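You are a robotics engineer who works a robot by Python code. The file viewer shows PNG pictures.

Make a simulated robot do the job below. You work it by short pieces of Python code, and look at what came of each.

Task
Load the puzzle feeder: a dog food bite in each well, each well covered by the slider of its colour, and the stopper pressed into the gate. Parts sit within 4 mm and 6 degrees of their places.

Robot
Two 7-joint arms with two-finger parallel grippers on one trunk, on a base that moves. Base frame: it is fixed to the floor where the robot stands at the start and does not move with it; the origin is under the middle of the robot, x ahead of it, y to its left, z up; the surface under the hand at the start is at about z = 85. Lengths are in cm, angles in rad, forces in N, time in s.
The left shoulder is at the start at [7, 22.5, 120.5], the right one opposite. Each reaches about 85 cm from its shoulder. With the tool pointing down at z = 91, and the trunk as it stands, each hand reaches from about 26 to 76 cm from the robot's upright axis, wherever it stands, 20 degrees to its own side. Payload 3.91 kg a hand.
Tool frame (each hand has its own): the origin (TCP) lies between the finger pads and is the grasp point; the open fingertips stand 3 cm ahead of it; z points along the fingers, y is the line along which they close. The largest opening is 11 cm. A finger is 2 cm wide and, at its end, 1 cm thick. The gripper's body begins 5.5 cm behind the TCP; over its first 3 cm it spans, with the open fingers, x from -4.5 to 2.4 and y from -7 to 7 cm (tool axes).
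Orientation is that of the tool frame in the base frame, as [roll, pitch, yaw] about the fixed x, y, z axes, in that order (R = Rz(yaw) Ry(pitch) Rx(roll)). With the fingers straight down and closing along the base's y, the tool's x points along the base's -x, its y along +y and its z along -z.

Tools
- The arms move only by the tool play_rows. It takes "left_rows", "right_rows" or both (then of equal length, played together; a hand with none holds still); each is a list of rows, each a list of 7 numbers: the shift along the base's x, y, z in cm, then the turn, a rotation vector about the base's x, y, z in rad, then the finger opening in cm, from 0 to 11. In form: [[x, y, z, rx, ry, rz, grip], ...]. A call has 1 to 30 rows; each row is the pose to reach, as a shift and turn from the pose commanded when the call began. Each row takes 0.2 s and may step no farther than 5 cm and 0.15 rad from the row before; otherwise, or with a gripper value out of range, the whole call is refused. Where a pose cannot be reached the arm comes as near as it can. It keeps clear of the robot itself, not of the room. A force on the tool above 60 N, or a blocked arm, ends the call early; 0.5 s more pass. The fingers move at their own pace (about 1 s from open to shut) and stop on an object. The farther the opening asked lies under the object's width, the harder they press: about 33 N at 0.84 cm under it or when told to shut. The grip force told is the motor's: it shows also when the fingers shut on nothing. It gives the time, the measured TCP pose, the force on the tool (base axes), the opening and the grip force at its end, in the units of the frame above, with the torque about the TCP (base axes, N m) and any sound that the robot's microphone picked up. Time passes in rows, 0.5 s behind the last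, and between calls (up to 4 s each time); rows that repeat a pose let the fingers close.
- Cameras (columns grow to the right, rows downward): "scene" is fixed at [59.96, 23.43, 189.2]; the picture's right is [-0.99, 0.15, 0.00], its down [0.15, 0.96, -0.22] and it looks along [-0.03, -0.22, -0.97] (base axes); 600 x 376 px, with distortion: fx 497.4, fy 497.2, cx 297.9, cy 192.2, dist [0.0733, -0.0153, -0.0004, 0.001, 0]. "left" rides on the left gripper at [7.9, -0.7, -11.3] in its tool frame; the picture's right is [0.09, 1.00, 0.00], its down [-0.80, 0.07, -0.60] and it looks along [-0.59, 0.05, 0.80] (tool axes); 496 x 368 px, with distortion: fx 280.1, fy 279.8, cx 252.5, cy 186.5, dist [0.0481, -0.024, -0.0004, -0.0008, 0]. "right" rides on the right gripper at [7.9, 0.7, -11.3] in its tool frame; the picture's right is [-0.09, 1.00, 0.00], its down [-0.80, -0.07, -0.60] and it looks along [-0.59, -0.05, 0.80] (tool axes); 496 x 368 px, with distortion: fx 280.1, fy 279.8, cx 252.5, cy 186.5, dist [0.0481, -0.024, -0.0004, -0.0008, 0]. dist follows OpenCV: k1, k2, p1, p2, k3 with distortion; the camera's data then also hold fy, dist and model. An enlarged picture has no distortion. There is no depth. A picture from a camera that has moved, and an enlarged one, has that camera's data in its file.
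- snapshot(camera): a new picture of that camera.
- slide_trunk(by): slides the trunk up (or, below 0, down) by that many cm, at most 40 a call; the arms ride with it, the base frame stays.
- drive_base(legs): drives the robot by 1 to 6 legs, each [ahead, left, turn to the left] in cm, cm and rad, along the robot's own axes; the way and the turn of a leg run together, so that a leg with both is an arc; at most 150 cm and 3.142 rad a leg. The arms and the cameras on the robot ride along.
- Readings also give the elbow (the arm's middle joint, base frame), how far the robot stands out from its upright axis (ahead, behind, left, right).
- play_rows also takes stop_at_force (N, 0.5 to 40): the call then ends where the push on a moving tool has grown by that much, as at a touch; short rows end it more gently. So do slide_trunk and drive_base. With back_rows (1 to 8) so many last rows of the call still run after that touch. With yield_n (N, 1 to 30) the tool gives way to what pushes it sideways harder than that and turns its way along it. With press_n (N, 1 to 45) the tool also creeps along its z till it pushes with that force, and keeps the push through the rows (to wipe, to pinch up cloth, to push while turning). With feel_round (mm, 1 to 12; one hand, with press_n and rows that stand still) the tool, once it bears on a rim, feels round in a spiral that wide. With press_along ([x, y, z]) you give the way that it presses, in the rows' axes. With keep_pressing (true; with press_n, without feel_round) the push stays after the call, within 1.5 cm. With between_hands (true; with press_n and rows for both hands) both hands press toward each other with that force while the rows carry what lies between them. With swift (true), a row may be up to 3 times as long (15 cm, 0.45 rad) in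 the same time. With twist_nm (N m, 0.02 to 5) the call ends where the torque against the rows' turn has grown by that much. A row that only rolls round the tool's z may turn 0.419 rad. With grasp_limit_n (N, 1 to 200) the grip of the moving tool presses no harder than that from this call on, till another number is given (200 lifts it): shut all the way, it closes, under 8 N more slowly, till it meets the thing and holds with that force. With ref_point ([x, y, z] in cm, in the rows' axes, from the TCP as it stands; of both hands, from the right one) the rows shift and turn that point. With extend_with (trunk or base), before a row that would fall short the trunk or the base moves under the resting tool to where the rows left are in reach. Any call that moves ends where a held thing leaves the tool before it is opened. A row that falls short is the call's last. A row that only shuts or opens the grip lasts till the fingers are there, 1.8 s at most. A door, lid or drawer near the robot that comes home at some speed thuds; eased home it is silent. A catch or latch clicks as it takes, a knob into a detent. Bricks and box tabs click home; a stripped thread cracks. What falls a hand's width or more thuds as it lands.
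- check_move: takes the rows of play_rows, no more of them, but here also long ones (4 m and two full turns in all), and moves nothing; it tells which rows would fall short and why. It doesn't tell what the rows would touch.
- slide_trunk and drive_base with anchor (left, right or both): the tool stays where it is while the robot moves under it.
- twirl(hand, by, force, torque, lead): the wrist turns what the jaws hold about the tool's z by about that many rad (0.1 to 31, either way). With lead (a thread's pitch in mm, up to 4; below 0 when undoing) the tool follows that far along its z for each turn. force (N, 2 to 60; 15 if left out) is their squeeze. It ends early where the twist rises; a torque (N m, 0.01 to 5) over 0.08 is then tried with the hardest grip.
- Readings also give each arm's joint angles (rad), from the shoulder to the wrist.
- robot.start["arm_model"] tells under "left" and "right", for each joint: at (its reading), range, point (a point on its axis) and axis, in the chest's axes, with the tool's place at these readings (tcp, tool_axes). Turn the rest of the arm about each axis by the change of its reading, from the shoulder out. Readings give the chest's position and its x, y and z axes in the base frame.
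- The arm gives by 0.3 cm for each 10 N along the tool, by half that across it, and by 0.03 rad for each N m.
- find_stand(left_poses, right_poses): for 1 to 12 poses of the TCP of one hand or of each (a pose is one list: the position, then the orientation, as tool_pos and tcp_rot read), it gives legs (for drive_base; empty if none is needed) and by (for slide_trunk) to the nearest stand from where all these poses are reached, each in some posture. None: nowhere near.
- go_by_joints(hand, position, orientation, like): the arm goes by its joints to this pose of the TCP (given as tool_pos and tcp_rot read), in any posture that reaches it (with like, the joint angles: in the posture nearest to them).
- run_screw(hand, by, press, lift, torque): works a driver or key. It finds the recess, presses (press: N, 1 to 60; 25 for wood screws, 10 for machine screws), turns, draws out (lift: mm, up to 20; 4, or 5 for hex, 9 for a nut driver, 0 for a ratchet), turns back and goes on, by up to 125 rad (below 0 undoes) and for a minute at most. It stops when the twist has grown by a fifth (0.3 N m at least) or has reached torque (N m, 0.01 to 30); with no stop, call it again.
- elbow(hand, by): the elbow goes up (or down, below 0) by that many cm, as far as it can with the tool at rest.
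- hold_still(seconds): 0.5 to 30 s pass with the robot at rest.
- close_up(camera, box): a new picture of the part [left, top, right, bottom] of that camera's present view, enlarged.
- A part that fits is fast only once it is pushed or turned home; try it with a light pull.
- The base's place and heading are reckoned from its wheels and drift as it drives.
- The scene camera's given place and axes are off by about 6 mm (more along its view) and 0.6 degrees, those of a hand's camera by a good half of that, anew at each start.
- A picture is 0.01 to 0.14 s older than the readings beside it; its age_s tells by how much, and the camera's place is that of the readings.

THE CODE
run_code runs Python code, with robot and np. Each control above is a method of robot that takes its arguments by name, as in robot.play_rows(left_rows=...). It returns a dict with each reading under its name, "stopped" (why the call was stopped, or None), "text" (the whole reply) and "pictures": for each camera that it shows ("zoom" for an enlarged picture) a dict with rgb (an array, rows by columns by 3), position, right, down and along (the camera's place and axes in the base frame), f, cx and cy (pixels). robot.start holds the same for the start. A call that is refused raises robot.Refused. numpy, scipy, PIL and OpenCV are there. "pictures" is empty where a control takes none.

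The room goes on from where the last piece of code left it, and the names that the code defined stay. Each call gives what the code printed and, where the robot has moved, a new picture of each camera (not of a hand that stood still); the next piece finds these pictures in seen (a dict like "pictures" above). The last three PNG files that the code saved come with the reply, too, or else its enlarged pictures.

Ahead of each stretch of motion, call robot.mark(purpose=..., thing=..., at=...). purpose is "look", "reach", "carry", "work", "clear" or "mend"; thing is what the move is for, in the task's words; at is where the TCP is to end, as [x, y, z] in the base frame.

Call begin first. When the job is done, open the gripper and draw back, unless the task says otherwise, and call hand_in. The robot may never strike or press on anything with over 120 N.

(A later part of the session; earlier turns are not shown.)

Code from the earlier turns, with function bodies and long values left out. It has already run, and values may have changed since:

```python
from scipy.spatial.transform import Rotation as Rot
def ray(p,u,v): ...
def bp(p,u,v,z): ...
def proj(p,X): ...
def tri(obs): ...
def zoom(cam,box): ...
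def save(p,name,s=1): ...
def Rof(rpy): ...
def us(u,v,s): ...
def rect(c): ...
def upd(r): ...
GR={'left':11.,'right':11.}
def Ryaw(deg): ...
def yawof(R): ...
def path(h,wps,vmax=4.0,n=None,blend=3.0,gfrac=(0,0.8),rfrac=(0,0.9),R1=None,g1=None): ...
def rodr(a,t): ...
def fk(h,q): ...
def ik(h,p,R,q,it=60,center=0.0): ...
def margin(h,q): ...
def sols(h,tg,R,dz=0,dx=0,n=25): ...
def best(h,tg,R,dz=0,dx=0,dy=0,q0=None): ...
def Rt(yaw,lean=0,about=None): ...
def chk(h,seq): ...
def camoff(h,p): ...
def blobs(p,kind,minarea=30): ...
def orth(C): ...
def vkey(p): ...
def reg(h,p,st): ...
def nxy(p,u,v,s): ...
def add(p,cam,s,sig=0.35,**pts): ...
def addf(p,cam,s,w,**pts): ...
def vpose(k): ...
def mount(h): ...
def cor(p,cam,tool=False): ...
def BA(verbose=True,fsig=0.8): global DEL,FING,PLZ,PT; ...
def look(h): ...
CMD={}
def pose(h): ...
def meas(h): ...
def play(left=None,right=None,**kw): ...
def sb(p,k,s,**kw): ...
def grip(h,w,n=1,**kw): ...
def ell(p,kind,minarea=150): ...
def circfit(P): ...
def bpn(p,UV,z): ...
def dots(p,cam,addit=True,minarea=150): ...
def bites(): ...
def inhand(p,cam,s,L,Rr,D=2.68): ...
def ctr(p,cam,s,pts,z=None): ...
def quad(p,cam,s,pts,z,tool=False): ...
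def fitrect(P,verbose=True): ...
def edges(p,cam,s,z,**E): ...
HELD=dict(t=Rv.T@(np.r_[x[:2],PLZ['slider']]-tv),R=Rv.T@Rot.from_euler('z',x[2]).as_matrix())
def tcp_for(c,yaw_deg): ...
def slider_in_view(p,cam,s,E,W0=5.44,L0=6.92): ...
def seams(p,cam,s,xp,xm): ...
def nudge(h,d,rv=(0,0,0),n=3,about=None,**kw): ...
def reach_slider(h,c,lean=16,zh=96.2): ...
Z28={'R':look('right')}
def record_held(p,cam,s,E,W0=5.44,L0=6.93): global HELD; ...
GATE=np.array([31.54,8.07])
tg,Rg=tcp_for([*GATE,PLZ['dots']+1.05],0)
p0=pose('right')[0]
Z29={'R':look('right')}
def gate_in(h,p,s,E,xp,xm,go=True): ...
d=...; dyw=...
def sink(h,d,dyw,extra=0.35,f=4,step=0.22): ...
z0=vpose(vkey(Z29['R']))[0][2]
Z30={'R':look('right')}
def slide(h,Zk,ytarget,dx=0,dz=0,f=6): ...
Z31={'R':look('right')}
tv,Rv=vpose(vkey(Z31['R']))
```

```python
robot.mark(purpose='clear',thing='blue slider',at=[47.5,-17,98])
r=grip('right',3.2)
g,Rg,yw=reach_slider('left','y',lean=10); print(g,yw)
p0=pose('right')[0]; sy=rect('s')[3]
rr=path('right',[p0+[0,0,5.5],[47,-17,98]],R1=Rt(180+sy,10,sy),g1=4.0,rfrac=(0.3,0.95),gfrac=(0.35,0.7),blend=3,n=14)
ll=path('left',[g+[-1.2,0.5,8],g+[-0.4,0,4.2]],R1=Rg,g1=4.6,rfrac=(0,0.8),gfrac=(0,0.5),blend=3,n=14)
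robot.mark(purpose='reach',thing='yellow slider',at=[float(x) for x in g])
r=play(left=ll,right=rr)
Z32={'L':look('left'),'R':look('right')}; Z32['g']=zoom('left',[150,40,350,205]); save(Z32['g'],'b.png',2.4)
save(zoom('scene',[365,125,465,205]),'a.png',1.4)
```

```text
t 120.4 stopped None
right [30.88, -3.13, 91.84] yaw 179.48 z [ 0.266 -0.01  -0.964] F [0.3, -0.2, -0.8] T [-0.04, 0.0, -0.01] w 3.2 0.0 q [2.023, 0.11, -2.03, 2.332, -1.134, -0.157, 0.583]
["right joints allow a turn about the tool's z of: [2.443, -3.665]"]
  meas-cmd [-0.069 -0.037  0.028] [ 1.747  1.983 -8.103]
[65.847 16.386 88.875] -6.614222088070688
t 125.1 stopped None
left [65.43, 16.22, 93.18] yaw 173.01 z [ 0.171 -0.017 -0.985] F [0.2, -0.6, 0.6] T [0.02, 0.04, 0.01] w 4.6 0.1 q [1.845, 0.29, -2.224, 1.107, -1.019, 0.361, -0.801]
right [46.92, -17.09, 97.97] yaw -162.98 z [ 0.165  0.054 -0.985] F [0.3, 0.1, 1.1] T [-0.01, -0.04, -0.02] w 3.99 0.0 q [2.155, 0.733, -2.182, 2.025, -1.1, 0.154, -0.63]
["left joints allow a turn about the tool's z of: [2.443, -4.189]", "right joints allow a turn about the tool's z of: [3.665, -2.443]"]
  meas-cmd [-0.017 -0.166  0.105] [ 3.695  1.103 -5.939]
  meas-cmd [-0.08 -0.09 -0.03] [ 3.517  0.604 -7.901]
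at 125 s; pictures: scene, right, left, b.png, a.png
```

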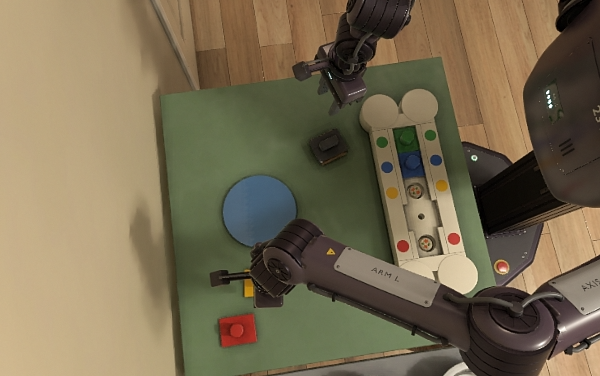

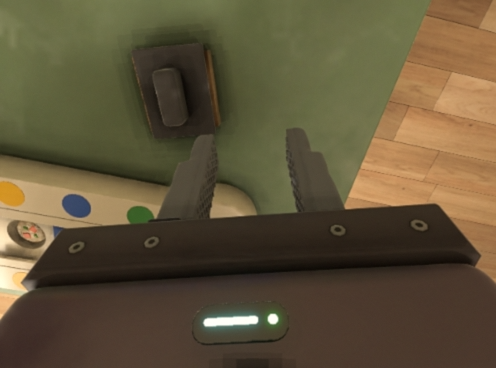

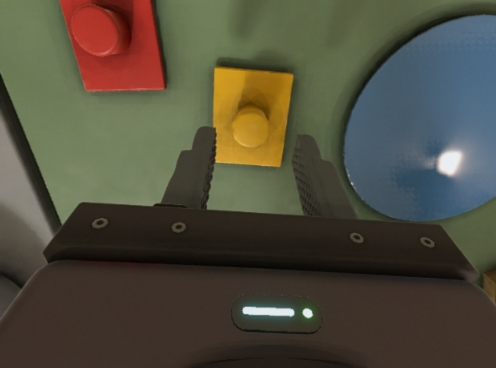

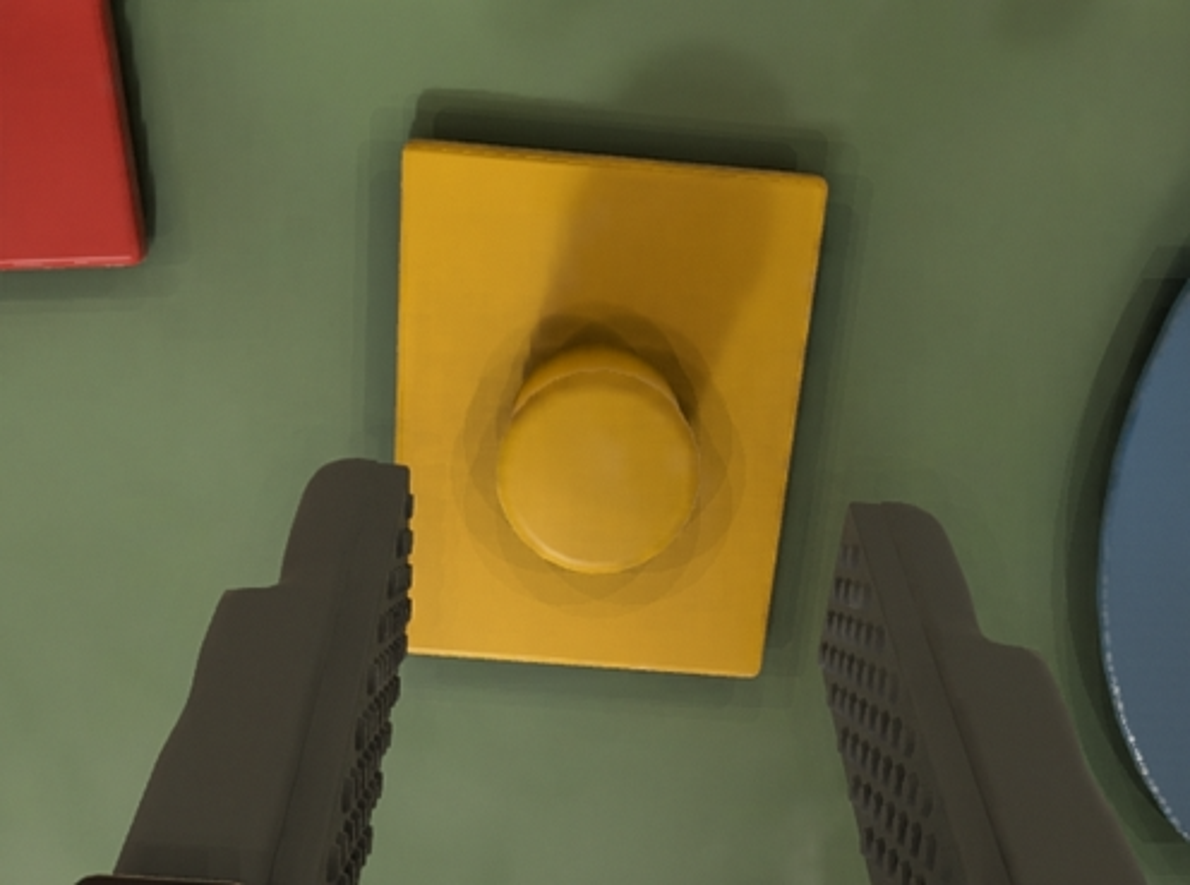

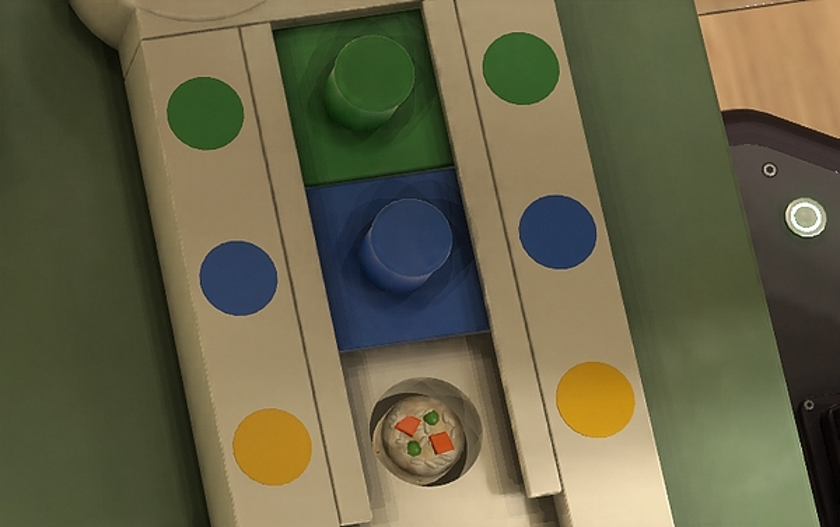

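```python
add(Z32['g'],'left',2.4,y_c=(403,148),y_d=(827,182),y_a=(759,677),y_k=(597.5,473),r_a=(140,265))
Z32['s']=zoom('right',[110,30,240,150]); save(Z32['s'],'a.png',2.4)
BA(False)
x=fitrect(edges(Z32['g'],'left',2.4,PLZ['slider']-0.05,xp=[(415,148),(815,180)],yp=[(402,165),(395,460)],ym=[(827,200),(762,665)],xm=[(412,655),(748,677)]))
ce=x[:2]; yw=np.degrees(x[2]); print(PT['y_k'],vpose(vkey(Z32['L']))[0])
Rg=Rt(180+yw,10,yw); g=np.array([ce[0],ce[1]+0.04,PLZ['slider']+1.32])-2.19*Rg[:,2]; print(g)
r=play(left=path('left',[g],R1=Rg,n=6,g1=4.0))
Z33={'L':look('left')}; Z33['g']=zoom('left',[150,50,350,215]); save(Z33['g'],'b.png',1.5)
```

```text
rect c [66.203 16.332] yaw -6.44 L 6.962 W 5.509 maxres 0.014
[66.263 16.342 87.594] [65.433 16.164 93.21 ]
[65.825 16.415 88.825]
t 127.3 stopped None
left [65.75, 16.25, 88.85] yaw 173.01 z [ 0.173 -0.016 -0.985] F [0.0, 0.1, 0.2] T [0.04, -0.02, 0.0] w 4.46 0.1 q [1.747, 0.274, -2.21, 1.04, -0.984, 0.312, -0.827]
["left joints allow a turn about the tool's z of: [2.443, -4.363]"]
  meas-cmd [-0.075 -0.165  0.025] [ 5.415 -1.108 -8.68 ]
at 127 s; pictures: scene, left, a.png, b.png
```

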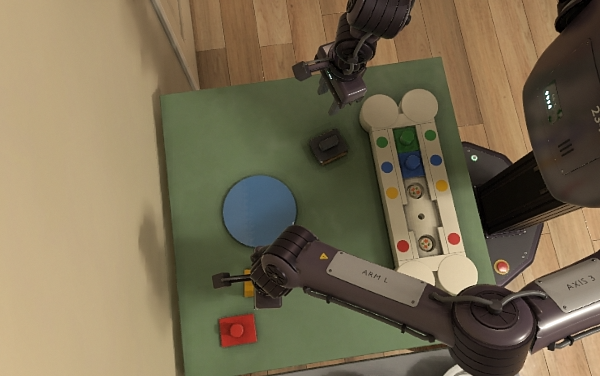

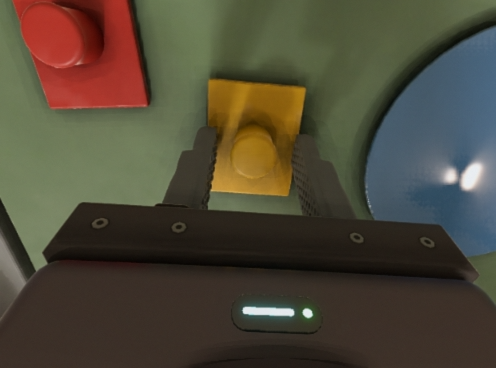

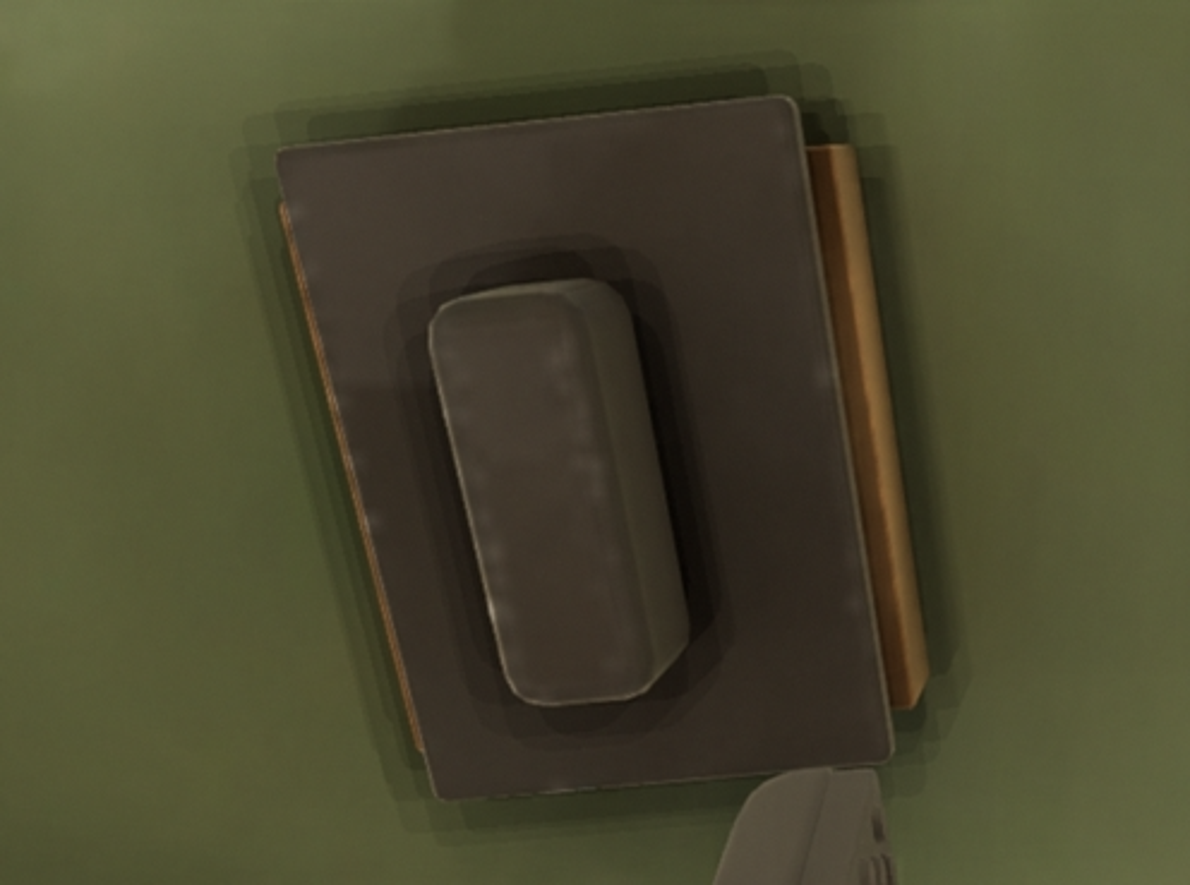

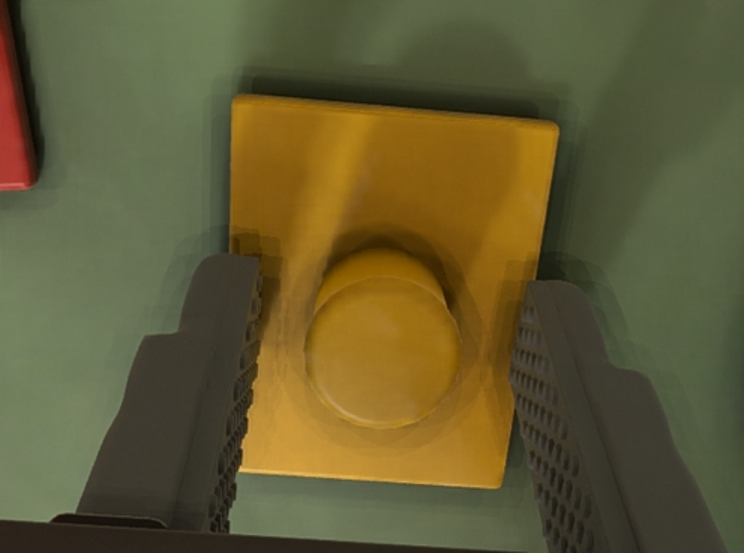

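```python
add(Z32['s'],'right',2.4,s_c=(275,150),s_d=(793,96),s_a=(893,762),s_b=(436,800))
r=grip('left',0,grasp_limit_n=25)
Z34={'L':look('left')}; Z34['g']=zoom('left',[175,65,335,207]); save(Z34['g'],'b.png',2.4)
```

```text
t 128.5 stopped None
left [65.66, 16.25, 88.89] yaw 173.12 z [ 0.176 -0.02  -0.984] F [-0.1, -0.2, 0.2] T [0.02, 0.01, 0.03] w 2.41 22.8 q [1.745, 0.281, -2.206, 1.045, -0.981, 0.312, -0.829]
["left joints allow a turn about the tool's z of: [2.443, -4.363]"]
  meas-cmd [-0.165 -0.165  0.065] [ 1.156 -3.625 -7.373]
at 129 s; pictures: scene, left, b.png
```

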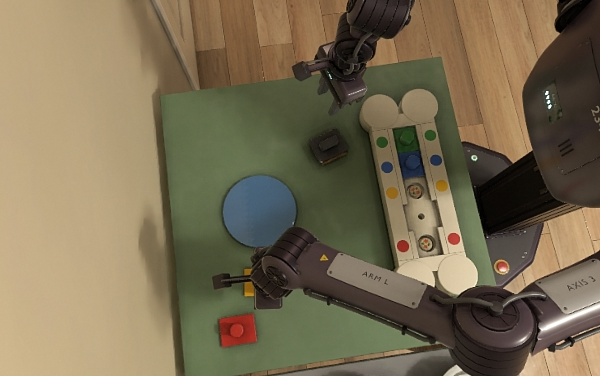

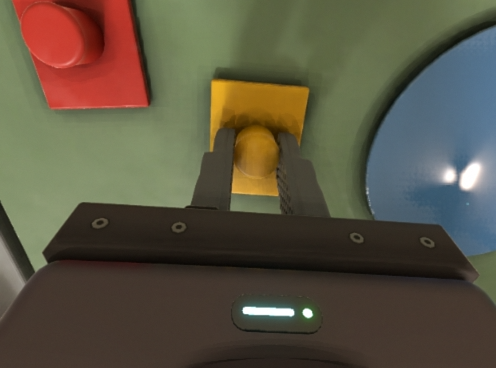

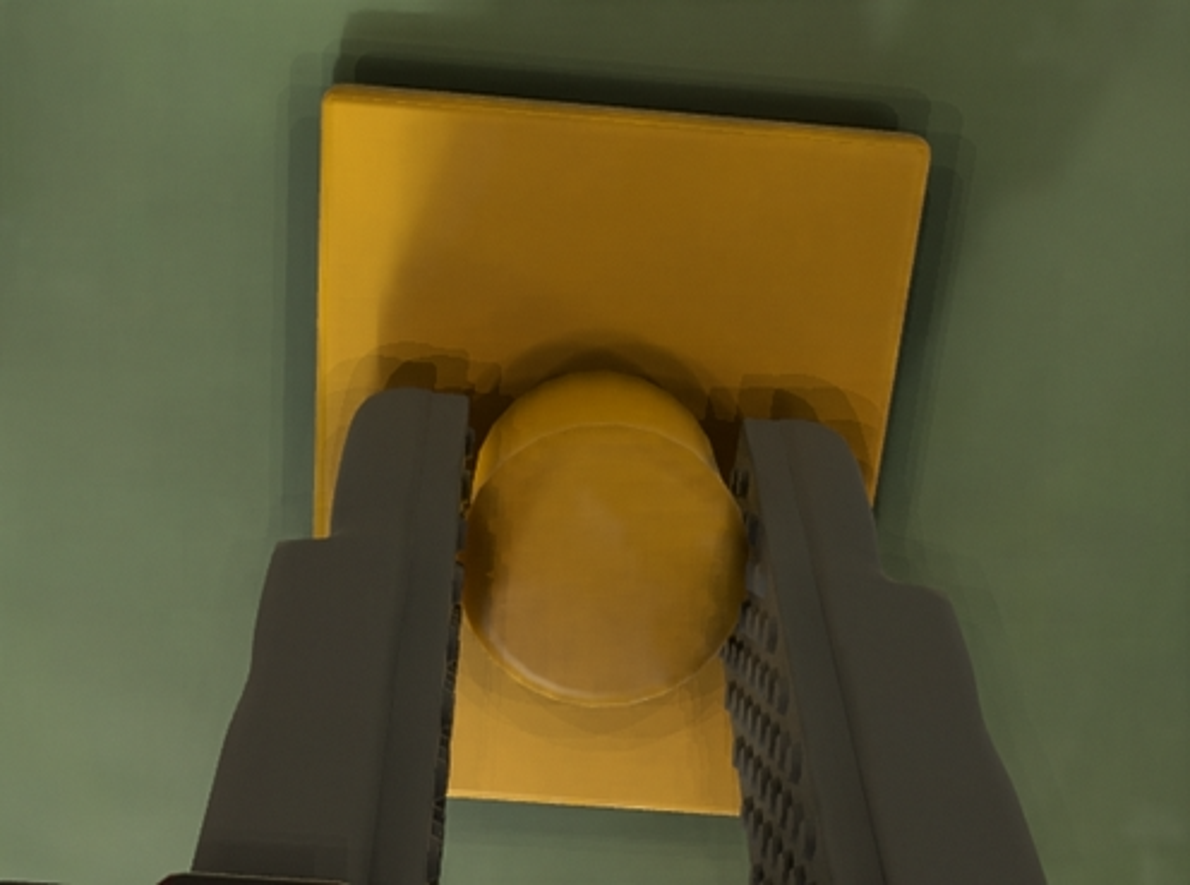

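```python
record_held(Z34['g'],'left',2.4,dict(xp=[(338,89.5),(915,139.5)],yp=[(321,108),(314,535)],ym=[(930,160),(874,500)],xm=[(450,798),(738,816)]))
tg,Rg=tcp_for([GATE[0]+0.03,GATE[1]+0.08,PLZ['dots']+1.05],0.3); print(tg)
robot.mark(purpose='carry',thing='yellow slider to the gate',at=[float(tg[0]),float(tg[1]),91.8])
p0=pose('left')[0]
rows=path('left',[p0+[-0.5,0,7],[tg[0],tg[1],95.9],tg],R1=Rg,rfrac=(0.15,0.8),blend=3.5,vmax=3.2)
t=robot.check_move(left_rows=rows)['text']; print(t); assert 'every row' in t
r=play(left=rows)
Z35={'L':look('left')}; Z35['g']=zoom('left',[155,55,355,210]); save(Z35['g'],'b.png',2.4)
dots(Z35['L'],'left'); BA(False)
```

```text
rect c [66.125 16.199] yaw -6.55 L 7.063 W 5.537 maxres 0.002
dz 0.21233591590450293
rect c [66.193 16.204] yaw -6.55 L 6.973 W 5.467 maxres 0.002
{'t': array([-0.118,  0.024,  3.39 ]), 'R': array([[ 0.984, -0.005,  0.177],
       [-0.005, -1.   , -0.   ],
       [ 0.177, -0.001, -0.984]])}
[31.086  8.173 93.298]
every row is in reach
t 133.0 stopped None
left [30.78, 7.94, 93.4] yaw 179.37 z [ 0.177  0.002 -0.984] F [0.8, -0.5, -0.9] T [0.04, -0.02, -0.02] w 2.41 22.9 q [1.929, 0.429, -1.951, 2.416, -1.246, -0.117, 0.353]
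["left joints allow a turn about the tool's z of: [3.491, -2.618]"]
  meas-cmd [-0.306 -0.233  0.102] [  3.206   0.06  -10.719]
left db1 [36.667 -3.233] r 1.172 e 0.015
left dy1 [36.672  2.373] r 1.218 e 0.015
left dr1 [36.681 13.619] r 1.213 e 0.014
at 133 s; pictures: scene, left, b.png
```

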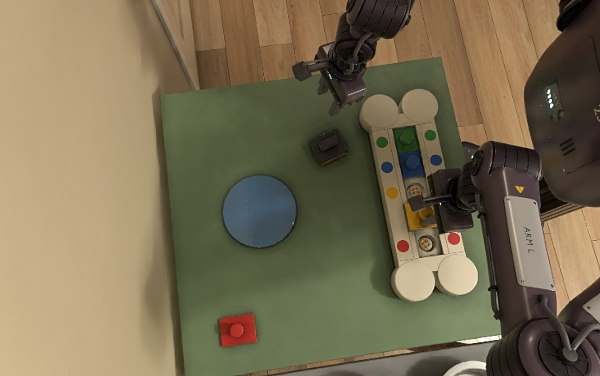

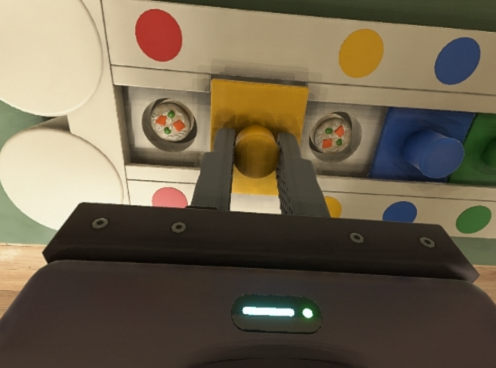

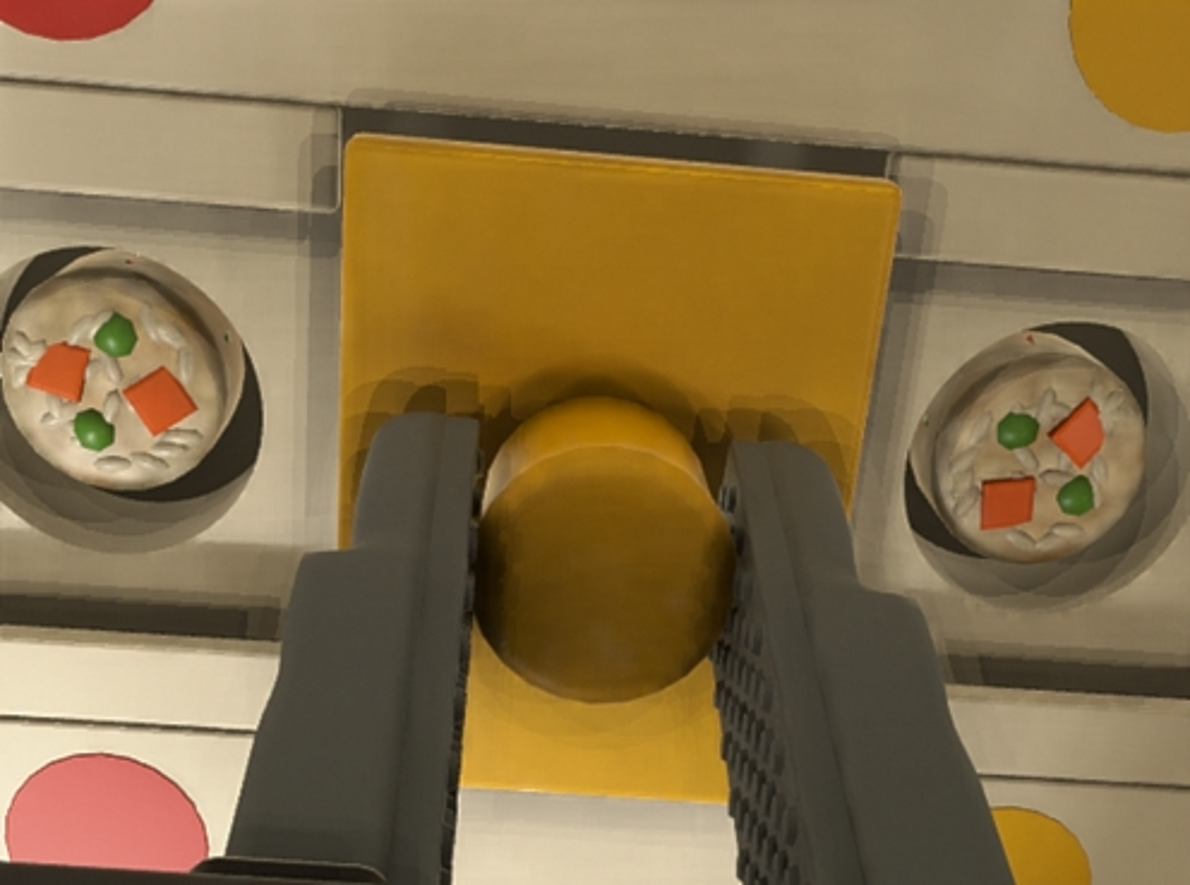

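```python
Ey=dict(xp=[(360,138),(885,184)],yp=[(343,160),(338,545)],ym=[(901,205),(851,510)],xm=[(464,788),(725,803)])
d,dyw,nn=gate_in('left',Z35['g'],2.4,Ey,[(0,77),(335,104),(895,151),(1189,176)],[(0,716),(250,731),(982,774),(1189,787)])
print(vpose(vkey(Z35['L']))[0],pose('left')[0])
r=nudge('left',[d[0]*0.6,d[1]*0.6,-0.4],rv=(0,0,np.radians(dyw)*0.5),n=3,about=pose('left')[1]@HELD['t'],stop_at_force=4)
Z36={'L':look('left')}; Z36['g']=zoom('left',[155,55,355,210]); save(Z36['g'],'b.png',2.4)
dots(Z36['L'],'left'); BA(False)
```

```text
size scale 1.0037512408103768 dz 0.061665967643334256 L/W 1.2756064712382622
rect c [0.011 0.005] yaw 0.09 L 6.961 W 5.457 maxres 0.008
  world [31.437  8.01  89.983] yaw -0.24 normal [ 0.001 -0.003  1.   ]
rect c [0.03  0.009] yaw 0.09 L 6.935 W 5.436 maxres 0.007
  world [31.457  8.013 90.045] yaw -0.24 normal [ 0.001 -0.003  1.   ]
seams x 35.115 27.998 mid 31.557 width 7.116 yaw -0.10 0.07
offset [ 0.111  0.055 -1.717] dyaw 0.22585098437317555 normal [ 0.001 -0.003  1.   ]
[30.945  8.022 93.341] [31.086  8.173 93.298]
t 134.0 stopped None
left [31.02, 8.02, 92.96] yaw 179.71 z [ 0.18   0.001 -0.984] F [0.9, -0.2, 0.1] T [0.02, -0.03, -0.03] w 2.41 22.3 q [1.92, 0.426, -1.962, 2.409, -1.244, -0.133, 0.356]
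["left joints allow a turn about the tool's z of: [3.491, -2.618]"]
  meas-cmd [-0.132 -0.185  0.062] [ 1.233 -2.925 -7.042]
left db1 [36.744 -3.186] r 1.168 e 0.020
left dy1 [36.751  2.411] r 1.219 e 0.014
left dr1 [36.763 13.615] r 1.208 e 0.015
at 134 s; pictures: scene, left, b.png
```

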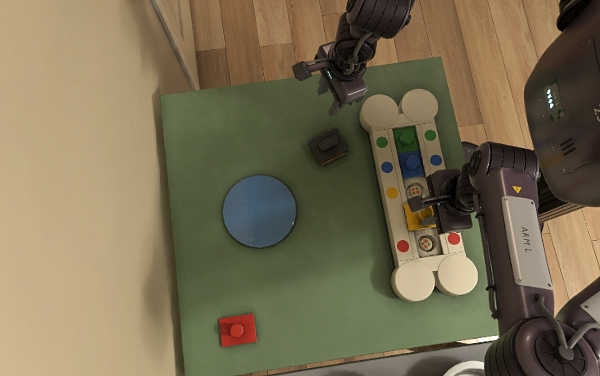

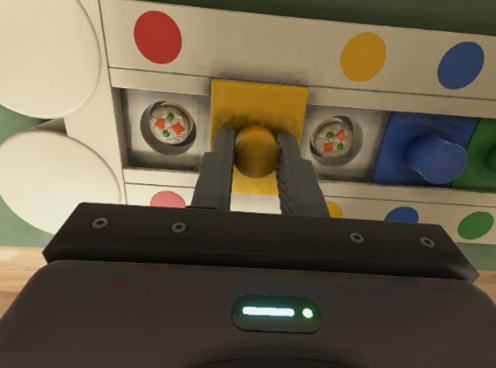

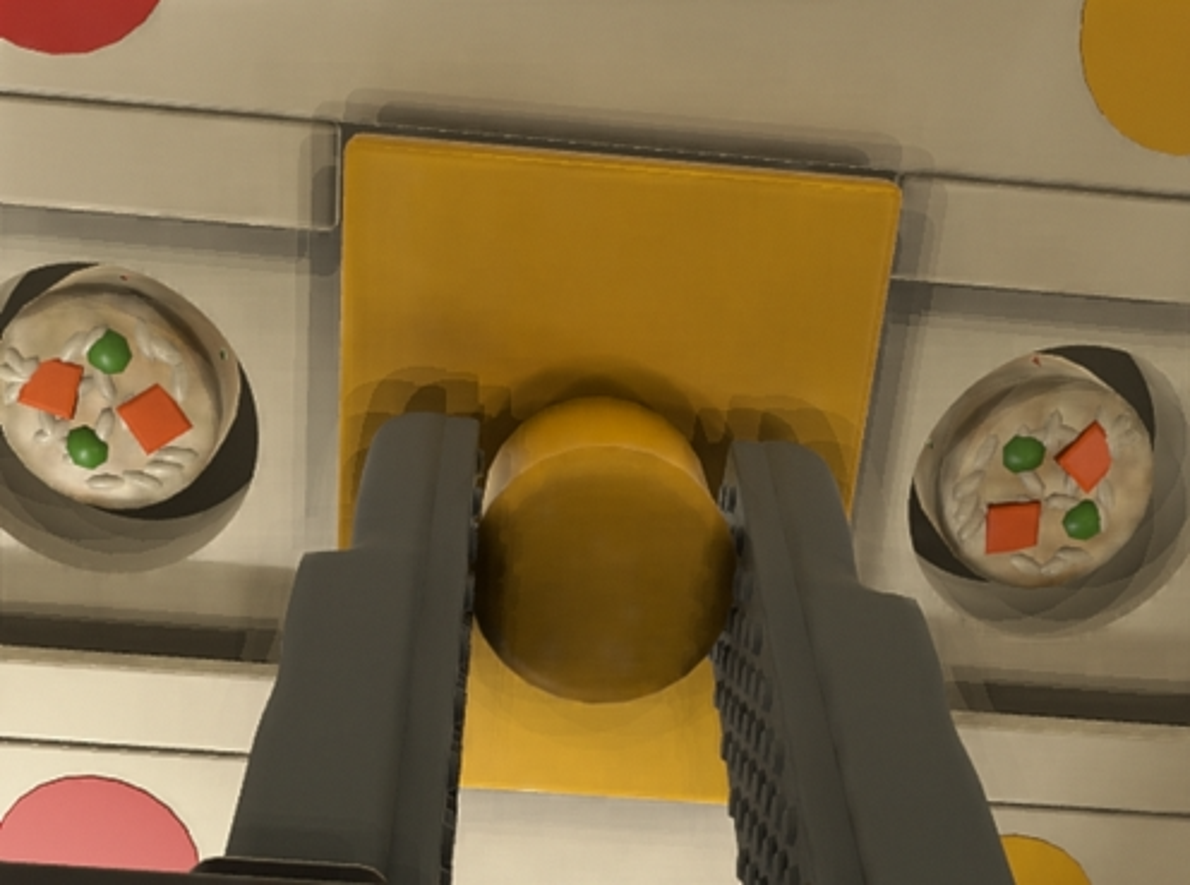

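```python
d,dyw,nn=gate_in('left',Z36['g'],2.4,Ey,[(0,92),(335,121),(905,171),(1189,197)],[(0,738),(245,752),(992,803),(1189,815)])
assert np.abs(d[:2]).max()<0.15 and abs(dyw)<1
z0=vpose(vkey(Z36['L']))[0][2]
r=sink('left',d,0)
Z37={'L':look('left')}; Z37['g']=zoom('left',[155,55,355,210]); save(Z37['g'],'b.png',2)
dots(Z37['L'],'left'); BA(False); print(vpose(vkey(Z37['L']))[0],vpose(vkey(Z37['L']))[0][2]-z0)
```

```text
size scale 1.003724375770899 dz 0.06122538564806704 L/W 1.2755951626136657
rect c [0.012 0.007] yaw 0.10 L 6.960 W 5.457 maxres 0.008
  world [31.577  8.022 89.592] yaw 0.13 normal [-0.004 -0.002  1.   ]
rect c [0.031 0.01 ] yaw 0.10 L 6.935 W 5.436 maxres 0.007
  world [31.596  8.025 89.653] yaw 0.13 normal [-0.004 -0.002  1.   ]
seams x 35.122 28.015 mid 31.568 width 7.108 yaw -0.03 -0.06
offset [-0.017  0.039 -1.324] dyaw -0.17487791714548037 normal [-0.004 -0.002  1.   ]
t 136.0 stopped stopped in row 7 (left hand): the force on the tool changed by as much as was asked; the commanded pose now lies on the row's line, as far along as the tool got
left [31.03, 8.04, 91.83] yaw 179.71 z [ 0.18   0.001 -0.984] F [-0.5, 0.3, 0.1] T [-0.03, 0.03, -0.02] w 2.41 22.7 q [1.89, 0.417, -1.986, 2.395, -1.234, -0.175, 0.347]
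["left joints allow a turn about the tool's z of: [3.491, -2.618]", "stopped in row 7 (left hand): the force on the tool changed by as much as was asked; the commanded pose now lies on the row's line, as far along as the tool got"]
left dy1 [36.743  2.415] r 1.225 e 0.012
left dr1 [36.743 13.655] r 1.217 e 0.012
[31.058  8.086 91.813] -1.134307022625137
at 136 s; pictures: scene, left, b.png
```

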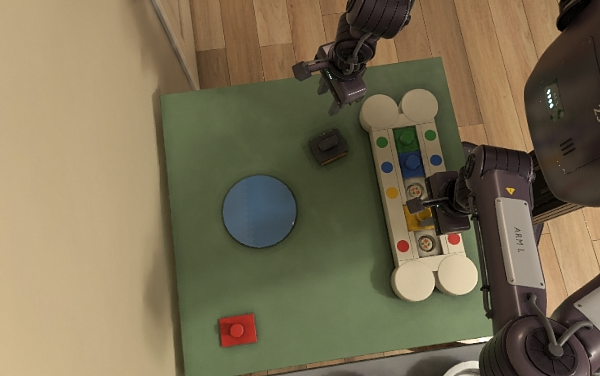

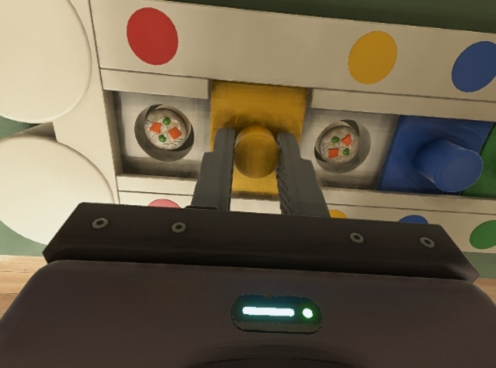

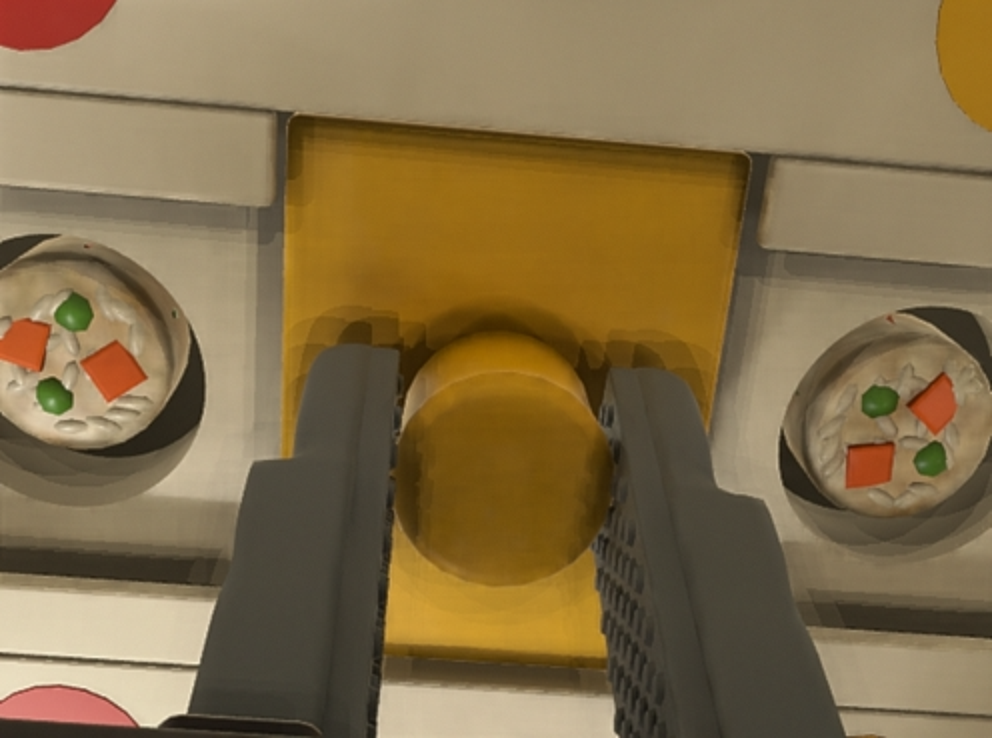

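```python
robot.mark(purpose='work',thing='yellow slider along the channel to its well',at=[31.05,2.47,91.8])
r=slide('left',Z37['L'],2.45,dx=-0.03,dz=-0.05)
Z38={'L':look('left')}; Z38['g']=zoom('left',[155,55,355,210]); save(Z38['g'],'b.png',2)
dots(Z38['L'],'left'); BA(False); tv,Rv=vpose(vkey(Z38['L'])); print(tv,tv+Rv@HELD['t'])
```

```text
slider [31.551  8.064 88.457] dy -5.6135160038194725
every row is in reach
t 139.2 stopped None
left [31.05, 2.46, 91.69] yaw 179.71 z [ 0.182  0.003 -0.983] F [1.5, 1.1, 2.6] T [0.08, -0.02, -0.03] w 2.41 22.8 q [1.881, 0.197, -1.941, 2.269, -1.229, -0.122, 0.45]
["left joints allow a turn about the tool's z of: [3.665, -2.618]"]
  meas-cmd [ 0.022 -0.012 -0.073] [ 2.356 -2.208 -0.077]
left db1 [36.889 -3.193] r 1.170 e 0.015
left dy1 [36.886  2.378] r 1.210 e 0.013
[31.     2.513 91.751] [31.501  2.501 88.396]
at 139 s; pictures: scene, left, b.png
```

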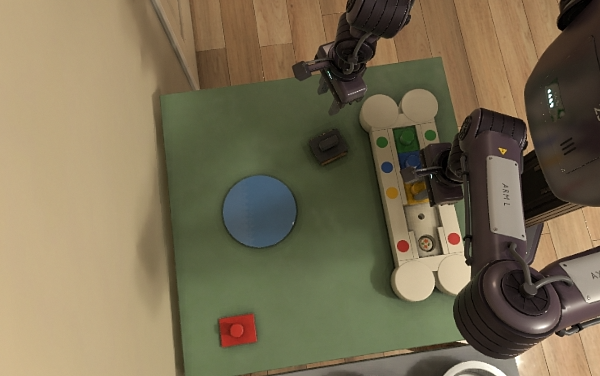

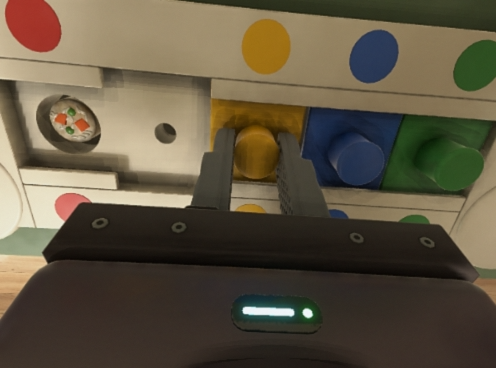

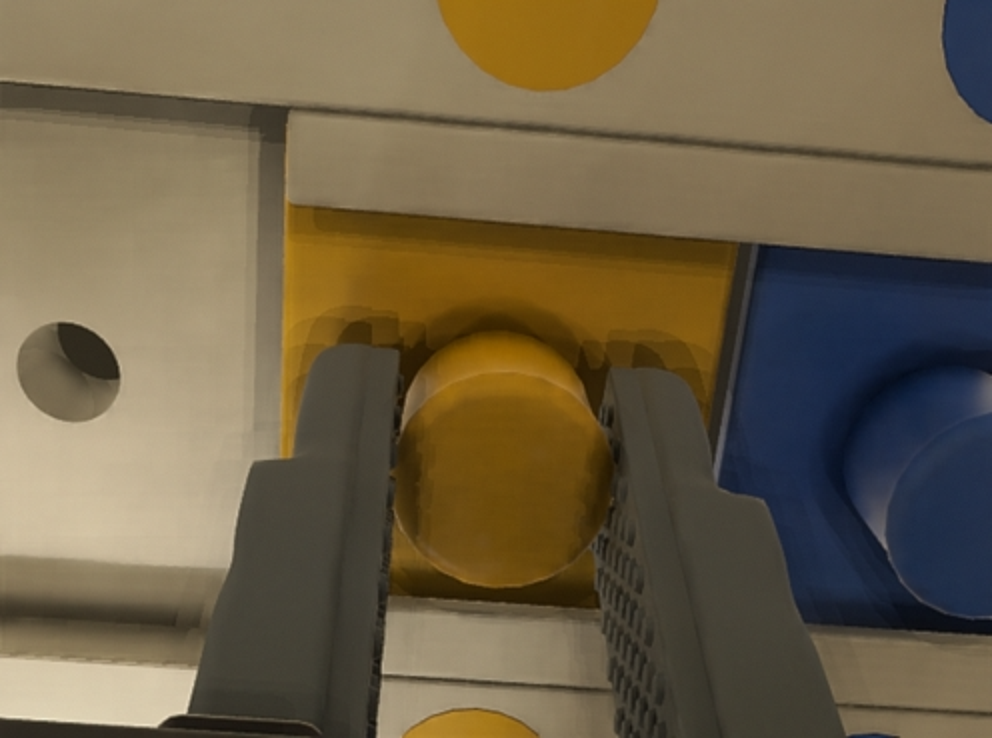

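```python
r=nudge('left',[0,-0.13,0.02],n=2,stop_at_force=6)
Z39={'L':look('left')}; Z39['g']=zoom('left',[155,55,355,210]); save(Z39['g'],'a.png',1.6)
dots(Z39['L'],'left'); BA(False); tv,Rv=vpose(vkey(Z39['L'])); print(tv,tv+Rv@HELD['t'])
for lean in (13,15,17):
    g,Rg,yw=reach_slider('left','r',lean=lean); R2=Rt(180,lean); o=R2[:,2]*2.19
    print(lean,g,best('left',g,Rg),best('left',np.array([31.55,8.07,92.6])-o,R2),best('left',np.array([31.55,13.66,89.7])-o,R2))
    chk('left',[(tv+[0,0,4],Rv),(g+[-1,0,6],Rg),(g,Rg),(g+[-1,0,6],Rg),(np.array([31.55,8.07,92.8])-o,R2),(np.array([31.55,8.07,89.7])-o,R2),(np.array([31.55,13.66,89.7])-o,R2),(np.array([32.5,13.66,93])-o,Rt(180,lean-6))])
```

```text
t 139.8 stopped None
left [31.06, 2.36, 91.82] yaw 179.71 z [ 0.182  0.003 -0.983] F [1.2, 1.4, 2.5] T [0.06, 0.03, -0.02] w 2.41 22.6 q [1.881, 0.194, -1.939, 2.265, -1.229, -0.12, 0.452]
["left joints allow a turn about the tool's z of: [3.665, -2.618]"]
  meas-cmd [0.032 0.018 0.037] [ 2.356 -2.208 -0.077]
left db1 [36.79  -3.165] r 1.181 e 0.014
left dy1 [36.791  2.439] r 1.217 e 0.013
[31.002  2.412 91.789] [31.501  2.401 88.434]
13 [71.593 24.926 88.853] (array([ 1.565,  0.174, -2.142,  0.44 , -1.066,  0.424, -1.127]), np.float64(0.3999286211913271)) (array([ 2.125,  0.374, -2.035,  2.45 , -1.119, -0.052,  0.421]), np.float64(0.06286890948976653)) (array([ 2.002,  0.627, -2.126,  2.507, -1.17 , -0.235,  0.214]), np.float64(0.006751809888101423))
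every row is in reach
15 [71.519 24.926 88.834] (array([ 1.607,  0.253, -2.15 ,  0.613, -0.997,  0.36 , -1.039]), np.float64(0.41518130116787155)) (array([ 2.135,  0.35 , -2.039,  2.468, -1.122, -0.089,  0.459]), np.float64(0.044786704032089286)) (array([ 1.838,  0.68 , -1.975,  2.513, -1.323, -0.315,  0.223]), np.float64(0.0))
every row is in reach
17 [71.446 24.926 88.813] (array([ 1.622,  0.309, -2.122,  0.712, -0.965,  0.286, -1.011]), np.float64(0.44341865884494425)) (array([ 2.145,  0.323, -2.044,  2.486, -1.125, -0.125,  0.499]), np.float64(0.027644171347679602)) (array([ 1.754,  0.688, -1.907,  2.513, -1.402, -0.371,  0.244]), np.float64(-0.4465311244875627))
left hand would fall short: row 7 (row 7: joint 4, 5 at its end (1 is at the shoulder); short by 0.8 cm and 0.0 rad; another posture of the arm reaches the last pose; with extend_with the robot looks for a place from which the rows are in reach)
at 140 s; pictures: scene, a.png
```

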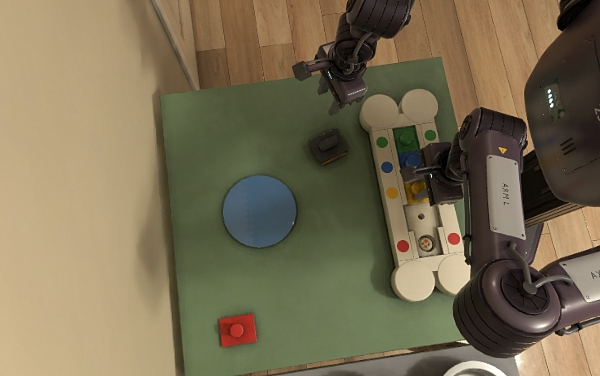

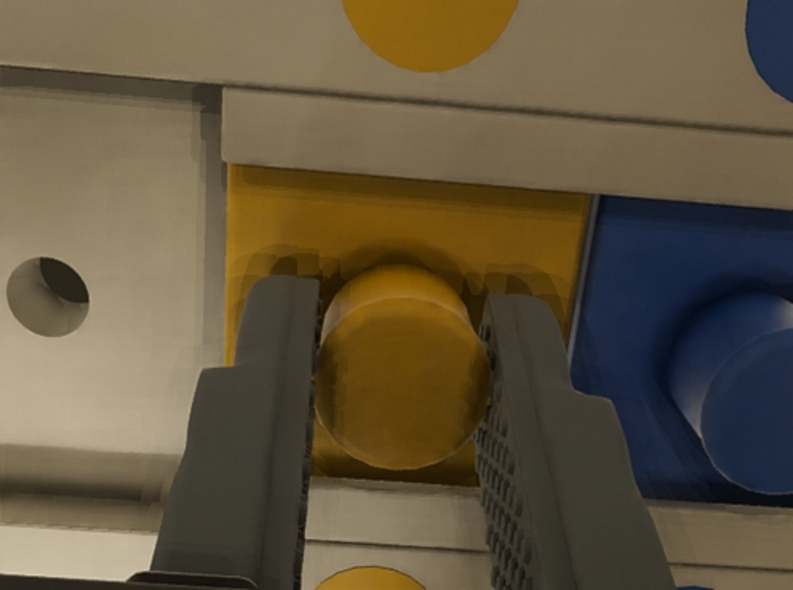

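```python
robot.mark(purpose='clear',thing='yellow slider',at=[31,2.4,96])
r=grip('left',3.2)
g,Rg,yw=reach_slider('left','r',lean=13); print(g,yw)
robot.mark(purpose='reach',thing='red slider',at=[float(x) for x in g])
p0=pose('left')[0]
rows=path('left',[p0+[0,0,5],g+[-2,-0.3,7.5],g+[-0.7,0,4.0]],R1=Rg,g1=4.6,rfrac=(0.2,0.8),gfrac=(0.25,0.6),blend=3.0,vmax=3.4)
t=robot.check_move(left_rows=rows)['text']; print(t); assert 'every row' in t
r=play(left=rows)
Z40={'L':look('left')}; Z40['g']=zoom('left',[150,45,350,210]); save(Z40['g'],'b.png',2.4)
save(zoom('scene',[365,125,475,265]),'a.png',1.6)
```

```text
t 141.2 stopped None
left [31.09, 2.41, 91.82] yaw 179.71 z [ 0.18   0.003 -0.984] F [1.3, 0.2, -0.5] T [-0.02, 0.02, -0.01] w 3.18 0.0 q [1.881, 0.197, -1.939, 2.265, -1.229, -0.12, 0.449]
["left joints allow a turn about the tool's z of: [3.665, -2.618]"]
  meas-cmd [0.062 0.068 0.037] [ 2.365 -0.208 -0.079]
[71.593 24.926 88.853] 0.013532932253886444
every row is in reach
t 146.9 stopped None
left [70.79, 25.09, 92.75] yaw 179.77 z [ 0.226 -0.004 -0.974] F [-0.2, -0.4, 0.5] T [0.0, -0.01, -0.05] w 4.6 0.1 q [1.723, 0.305, -2.187, 0.75, -1.044, 0.394, -0.998]
["left joints allow a turn about the tool's z of: [2.269, -4.712]"]
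  meas-cmd [-0.103  0.164 -0.103] [-3.502 -1.101 -5.046]
at 147 s; pictures: scene, left, b.png, a.png
```

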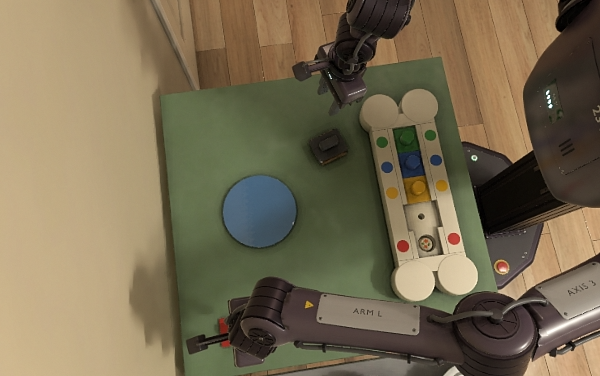

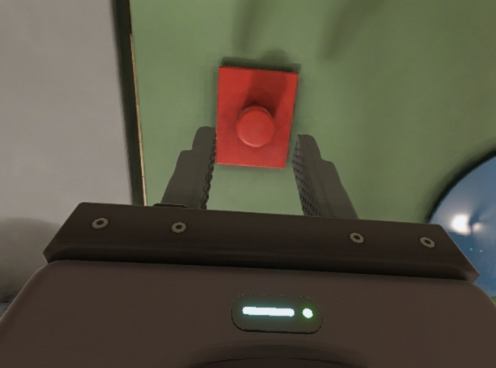

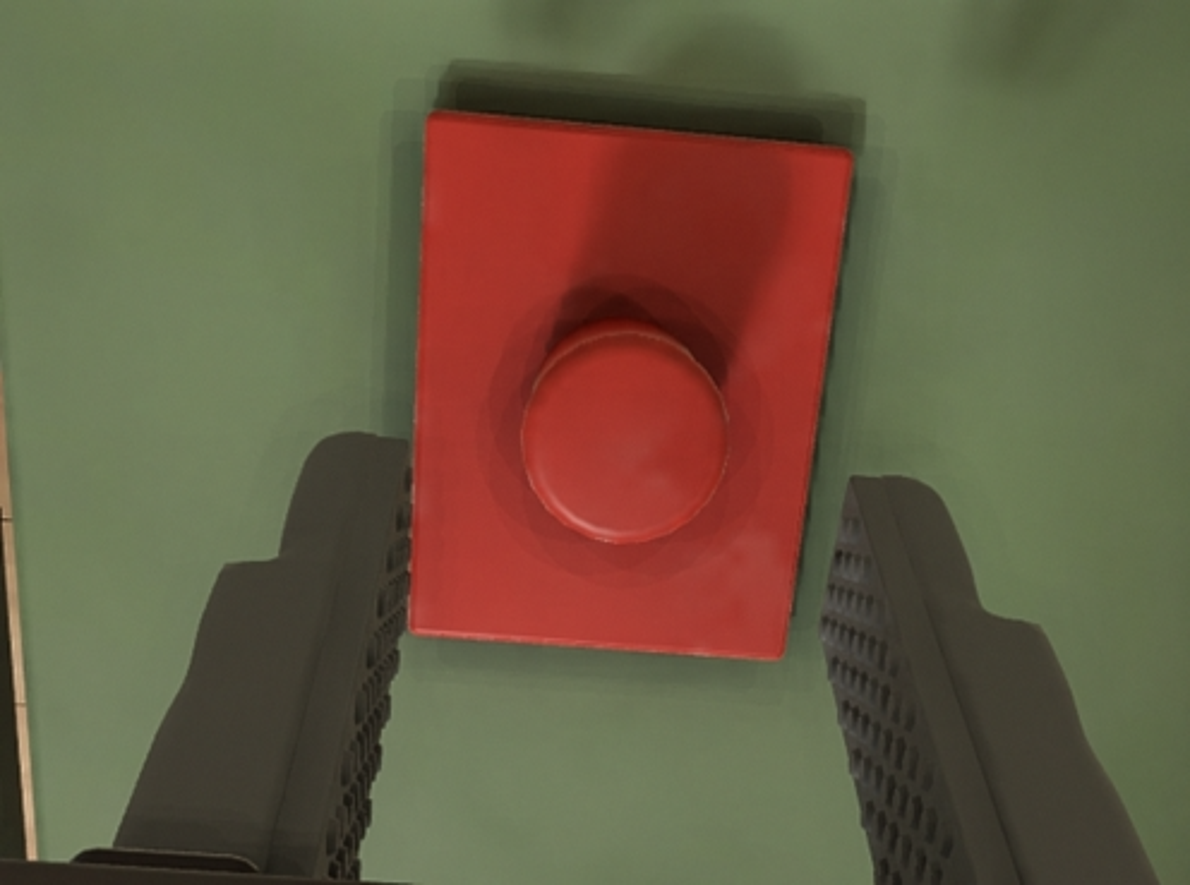

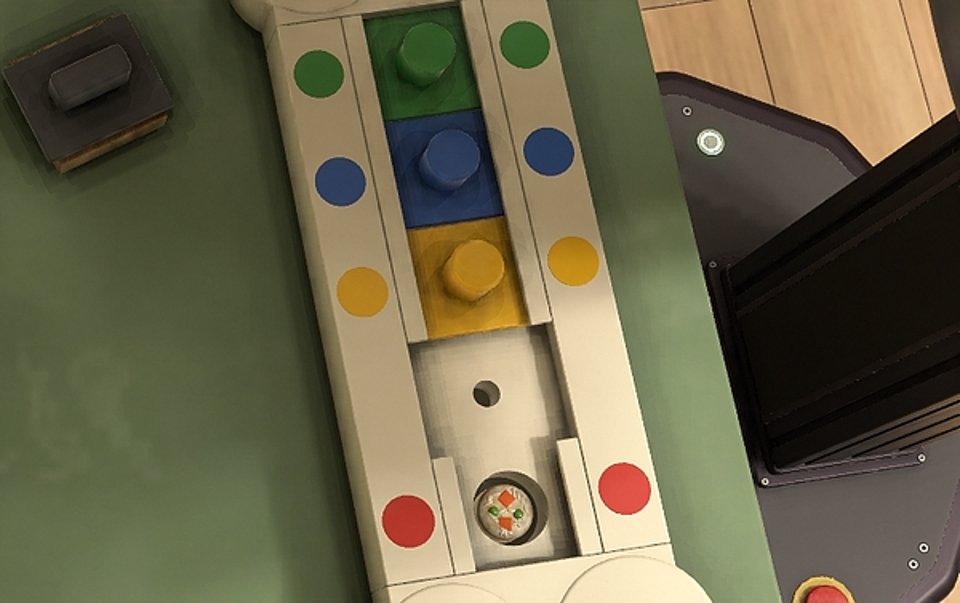

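```python
add(Z40['g'],'left',2.4,r_c=(427,115),r_d=(853,152),r_a=(782,660),r_b=(408,634),r_k=(625,438))
BA(False)
x=fitrect(edges(Z40['g'],'left',2.4,PLZ['slider']-0.05,xp=[(440,114),(842,150)],yp=[(425,130),(408,620)],ym=[(852,170),(785,648)],xm=[(420,635),(770,660)]))
ce=x[:2]; yw=np.degrees(x[2]); print(PT['r_k'],vpose(vkey(Z40['L']))[0])
Rg=Rt(180+yw,13,yw); g=np.array([ce[0],ce[1]-0.03,PLZ['slider']+1.4])-2.19*Rg[:,2]; print(g)
rows=path('left',[g],R1=Rg,n=7,g1=4.2)
t=robot.check_move(left_rows=rows)['text']; print(t); assert 'every row' in t
r=play(left=rows)
Z41={'L':look('left')}; Z41['g']=zoom('left',[150,50,350,215]); save(Z41['g'],'b.png',1.5)
```

```text
rect c [72.086 24.926] yaw -0.04 L 6.953 W 5.483 maxres 0.006
[72.13  24.93  87.581] [70.817 25.001 92.762]
[71.594 24.897 88.893]
every row is in reach
t 148.8 stopped None
left [71.56, 24.98, 88.83] yaw 179.83 z [ 0.222 -0.002 -0.975] F [-0.4, 0.1, 0.0] T [-0.03, 0.0, -0.01] w 4.2 0.1 q [1.62, 0.236, -2.22, 0.604, -0.986, 0.433, -1.014]
["left joints allow a turn about the tool's z of: [2.269, -4.712]"]
  meas-cmd [-0.034  0.083 -0.063] [-1.547  2.896 -2.648]
at 149 s; pictures: scene, left, b.png
```

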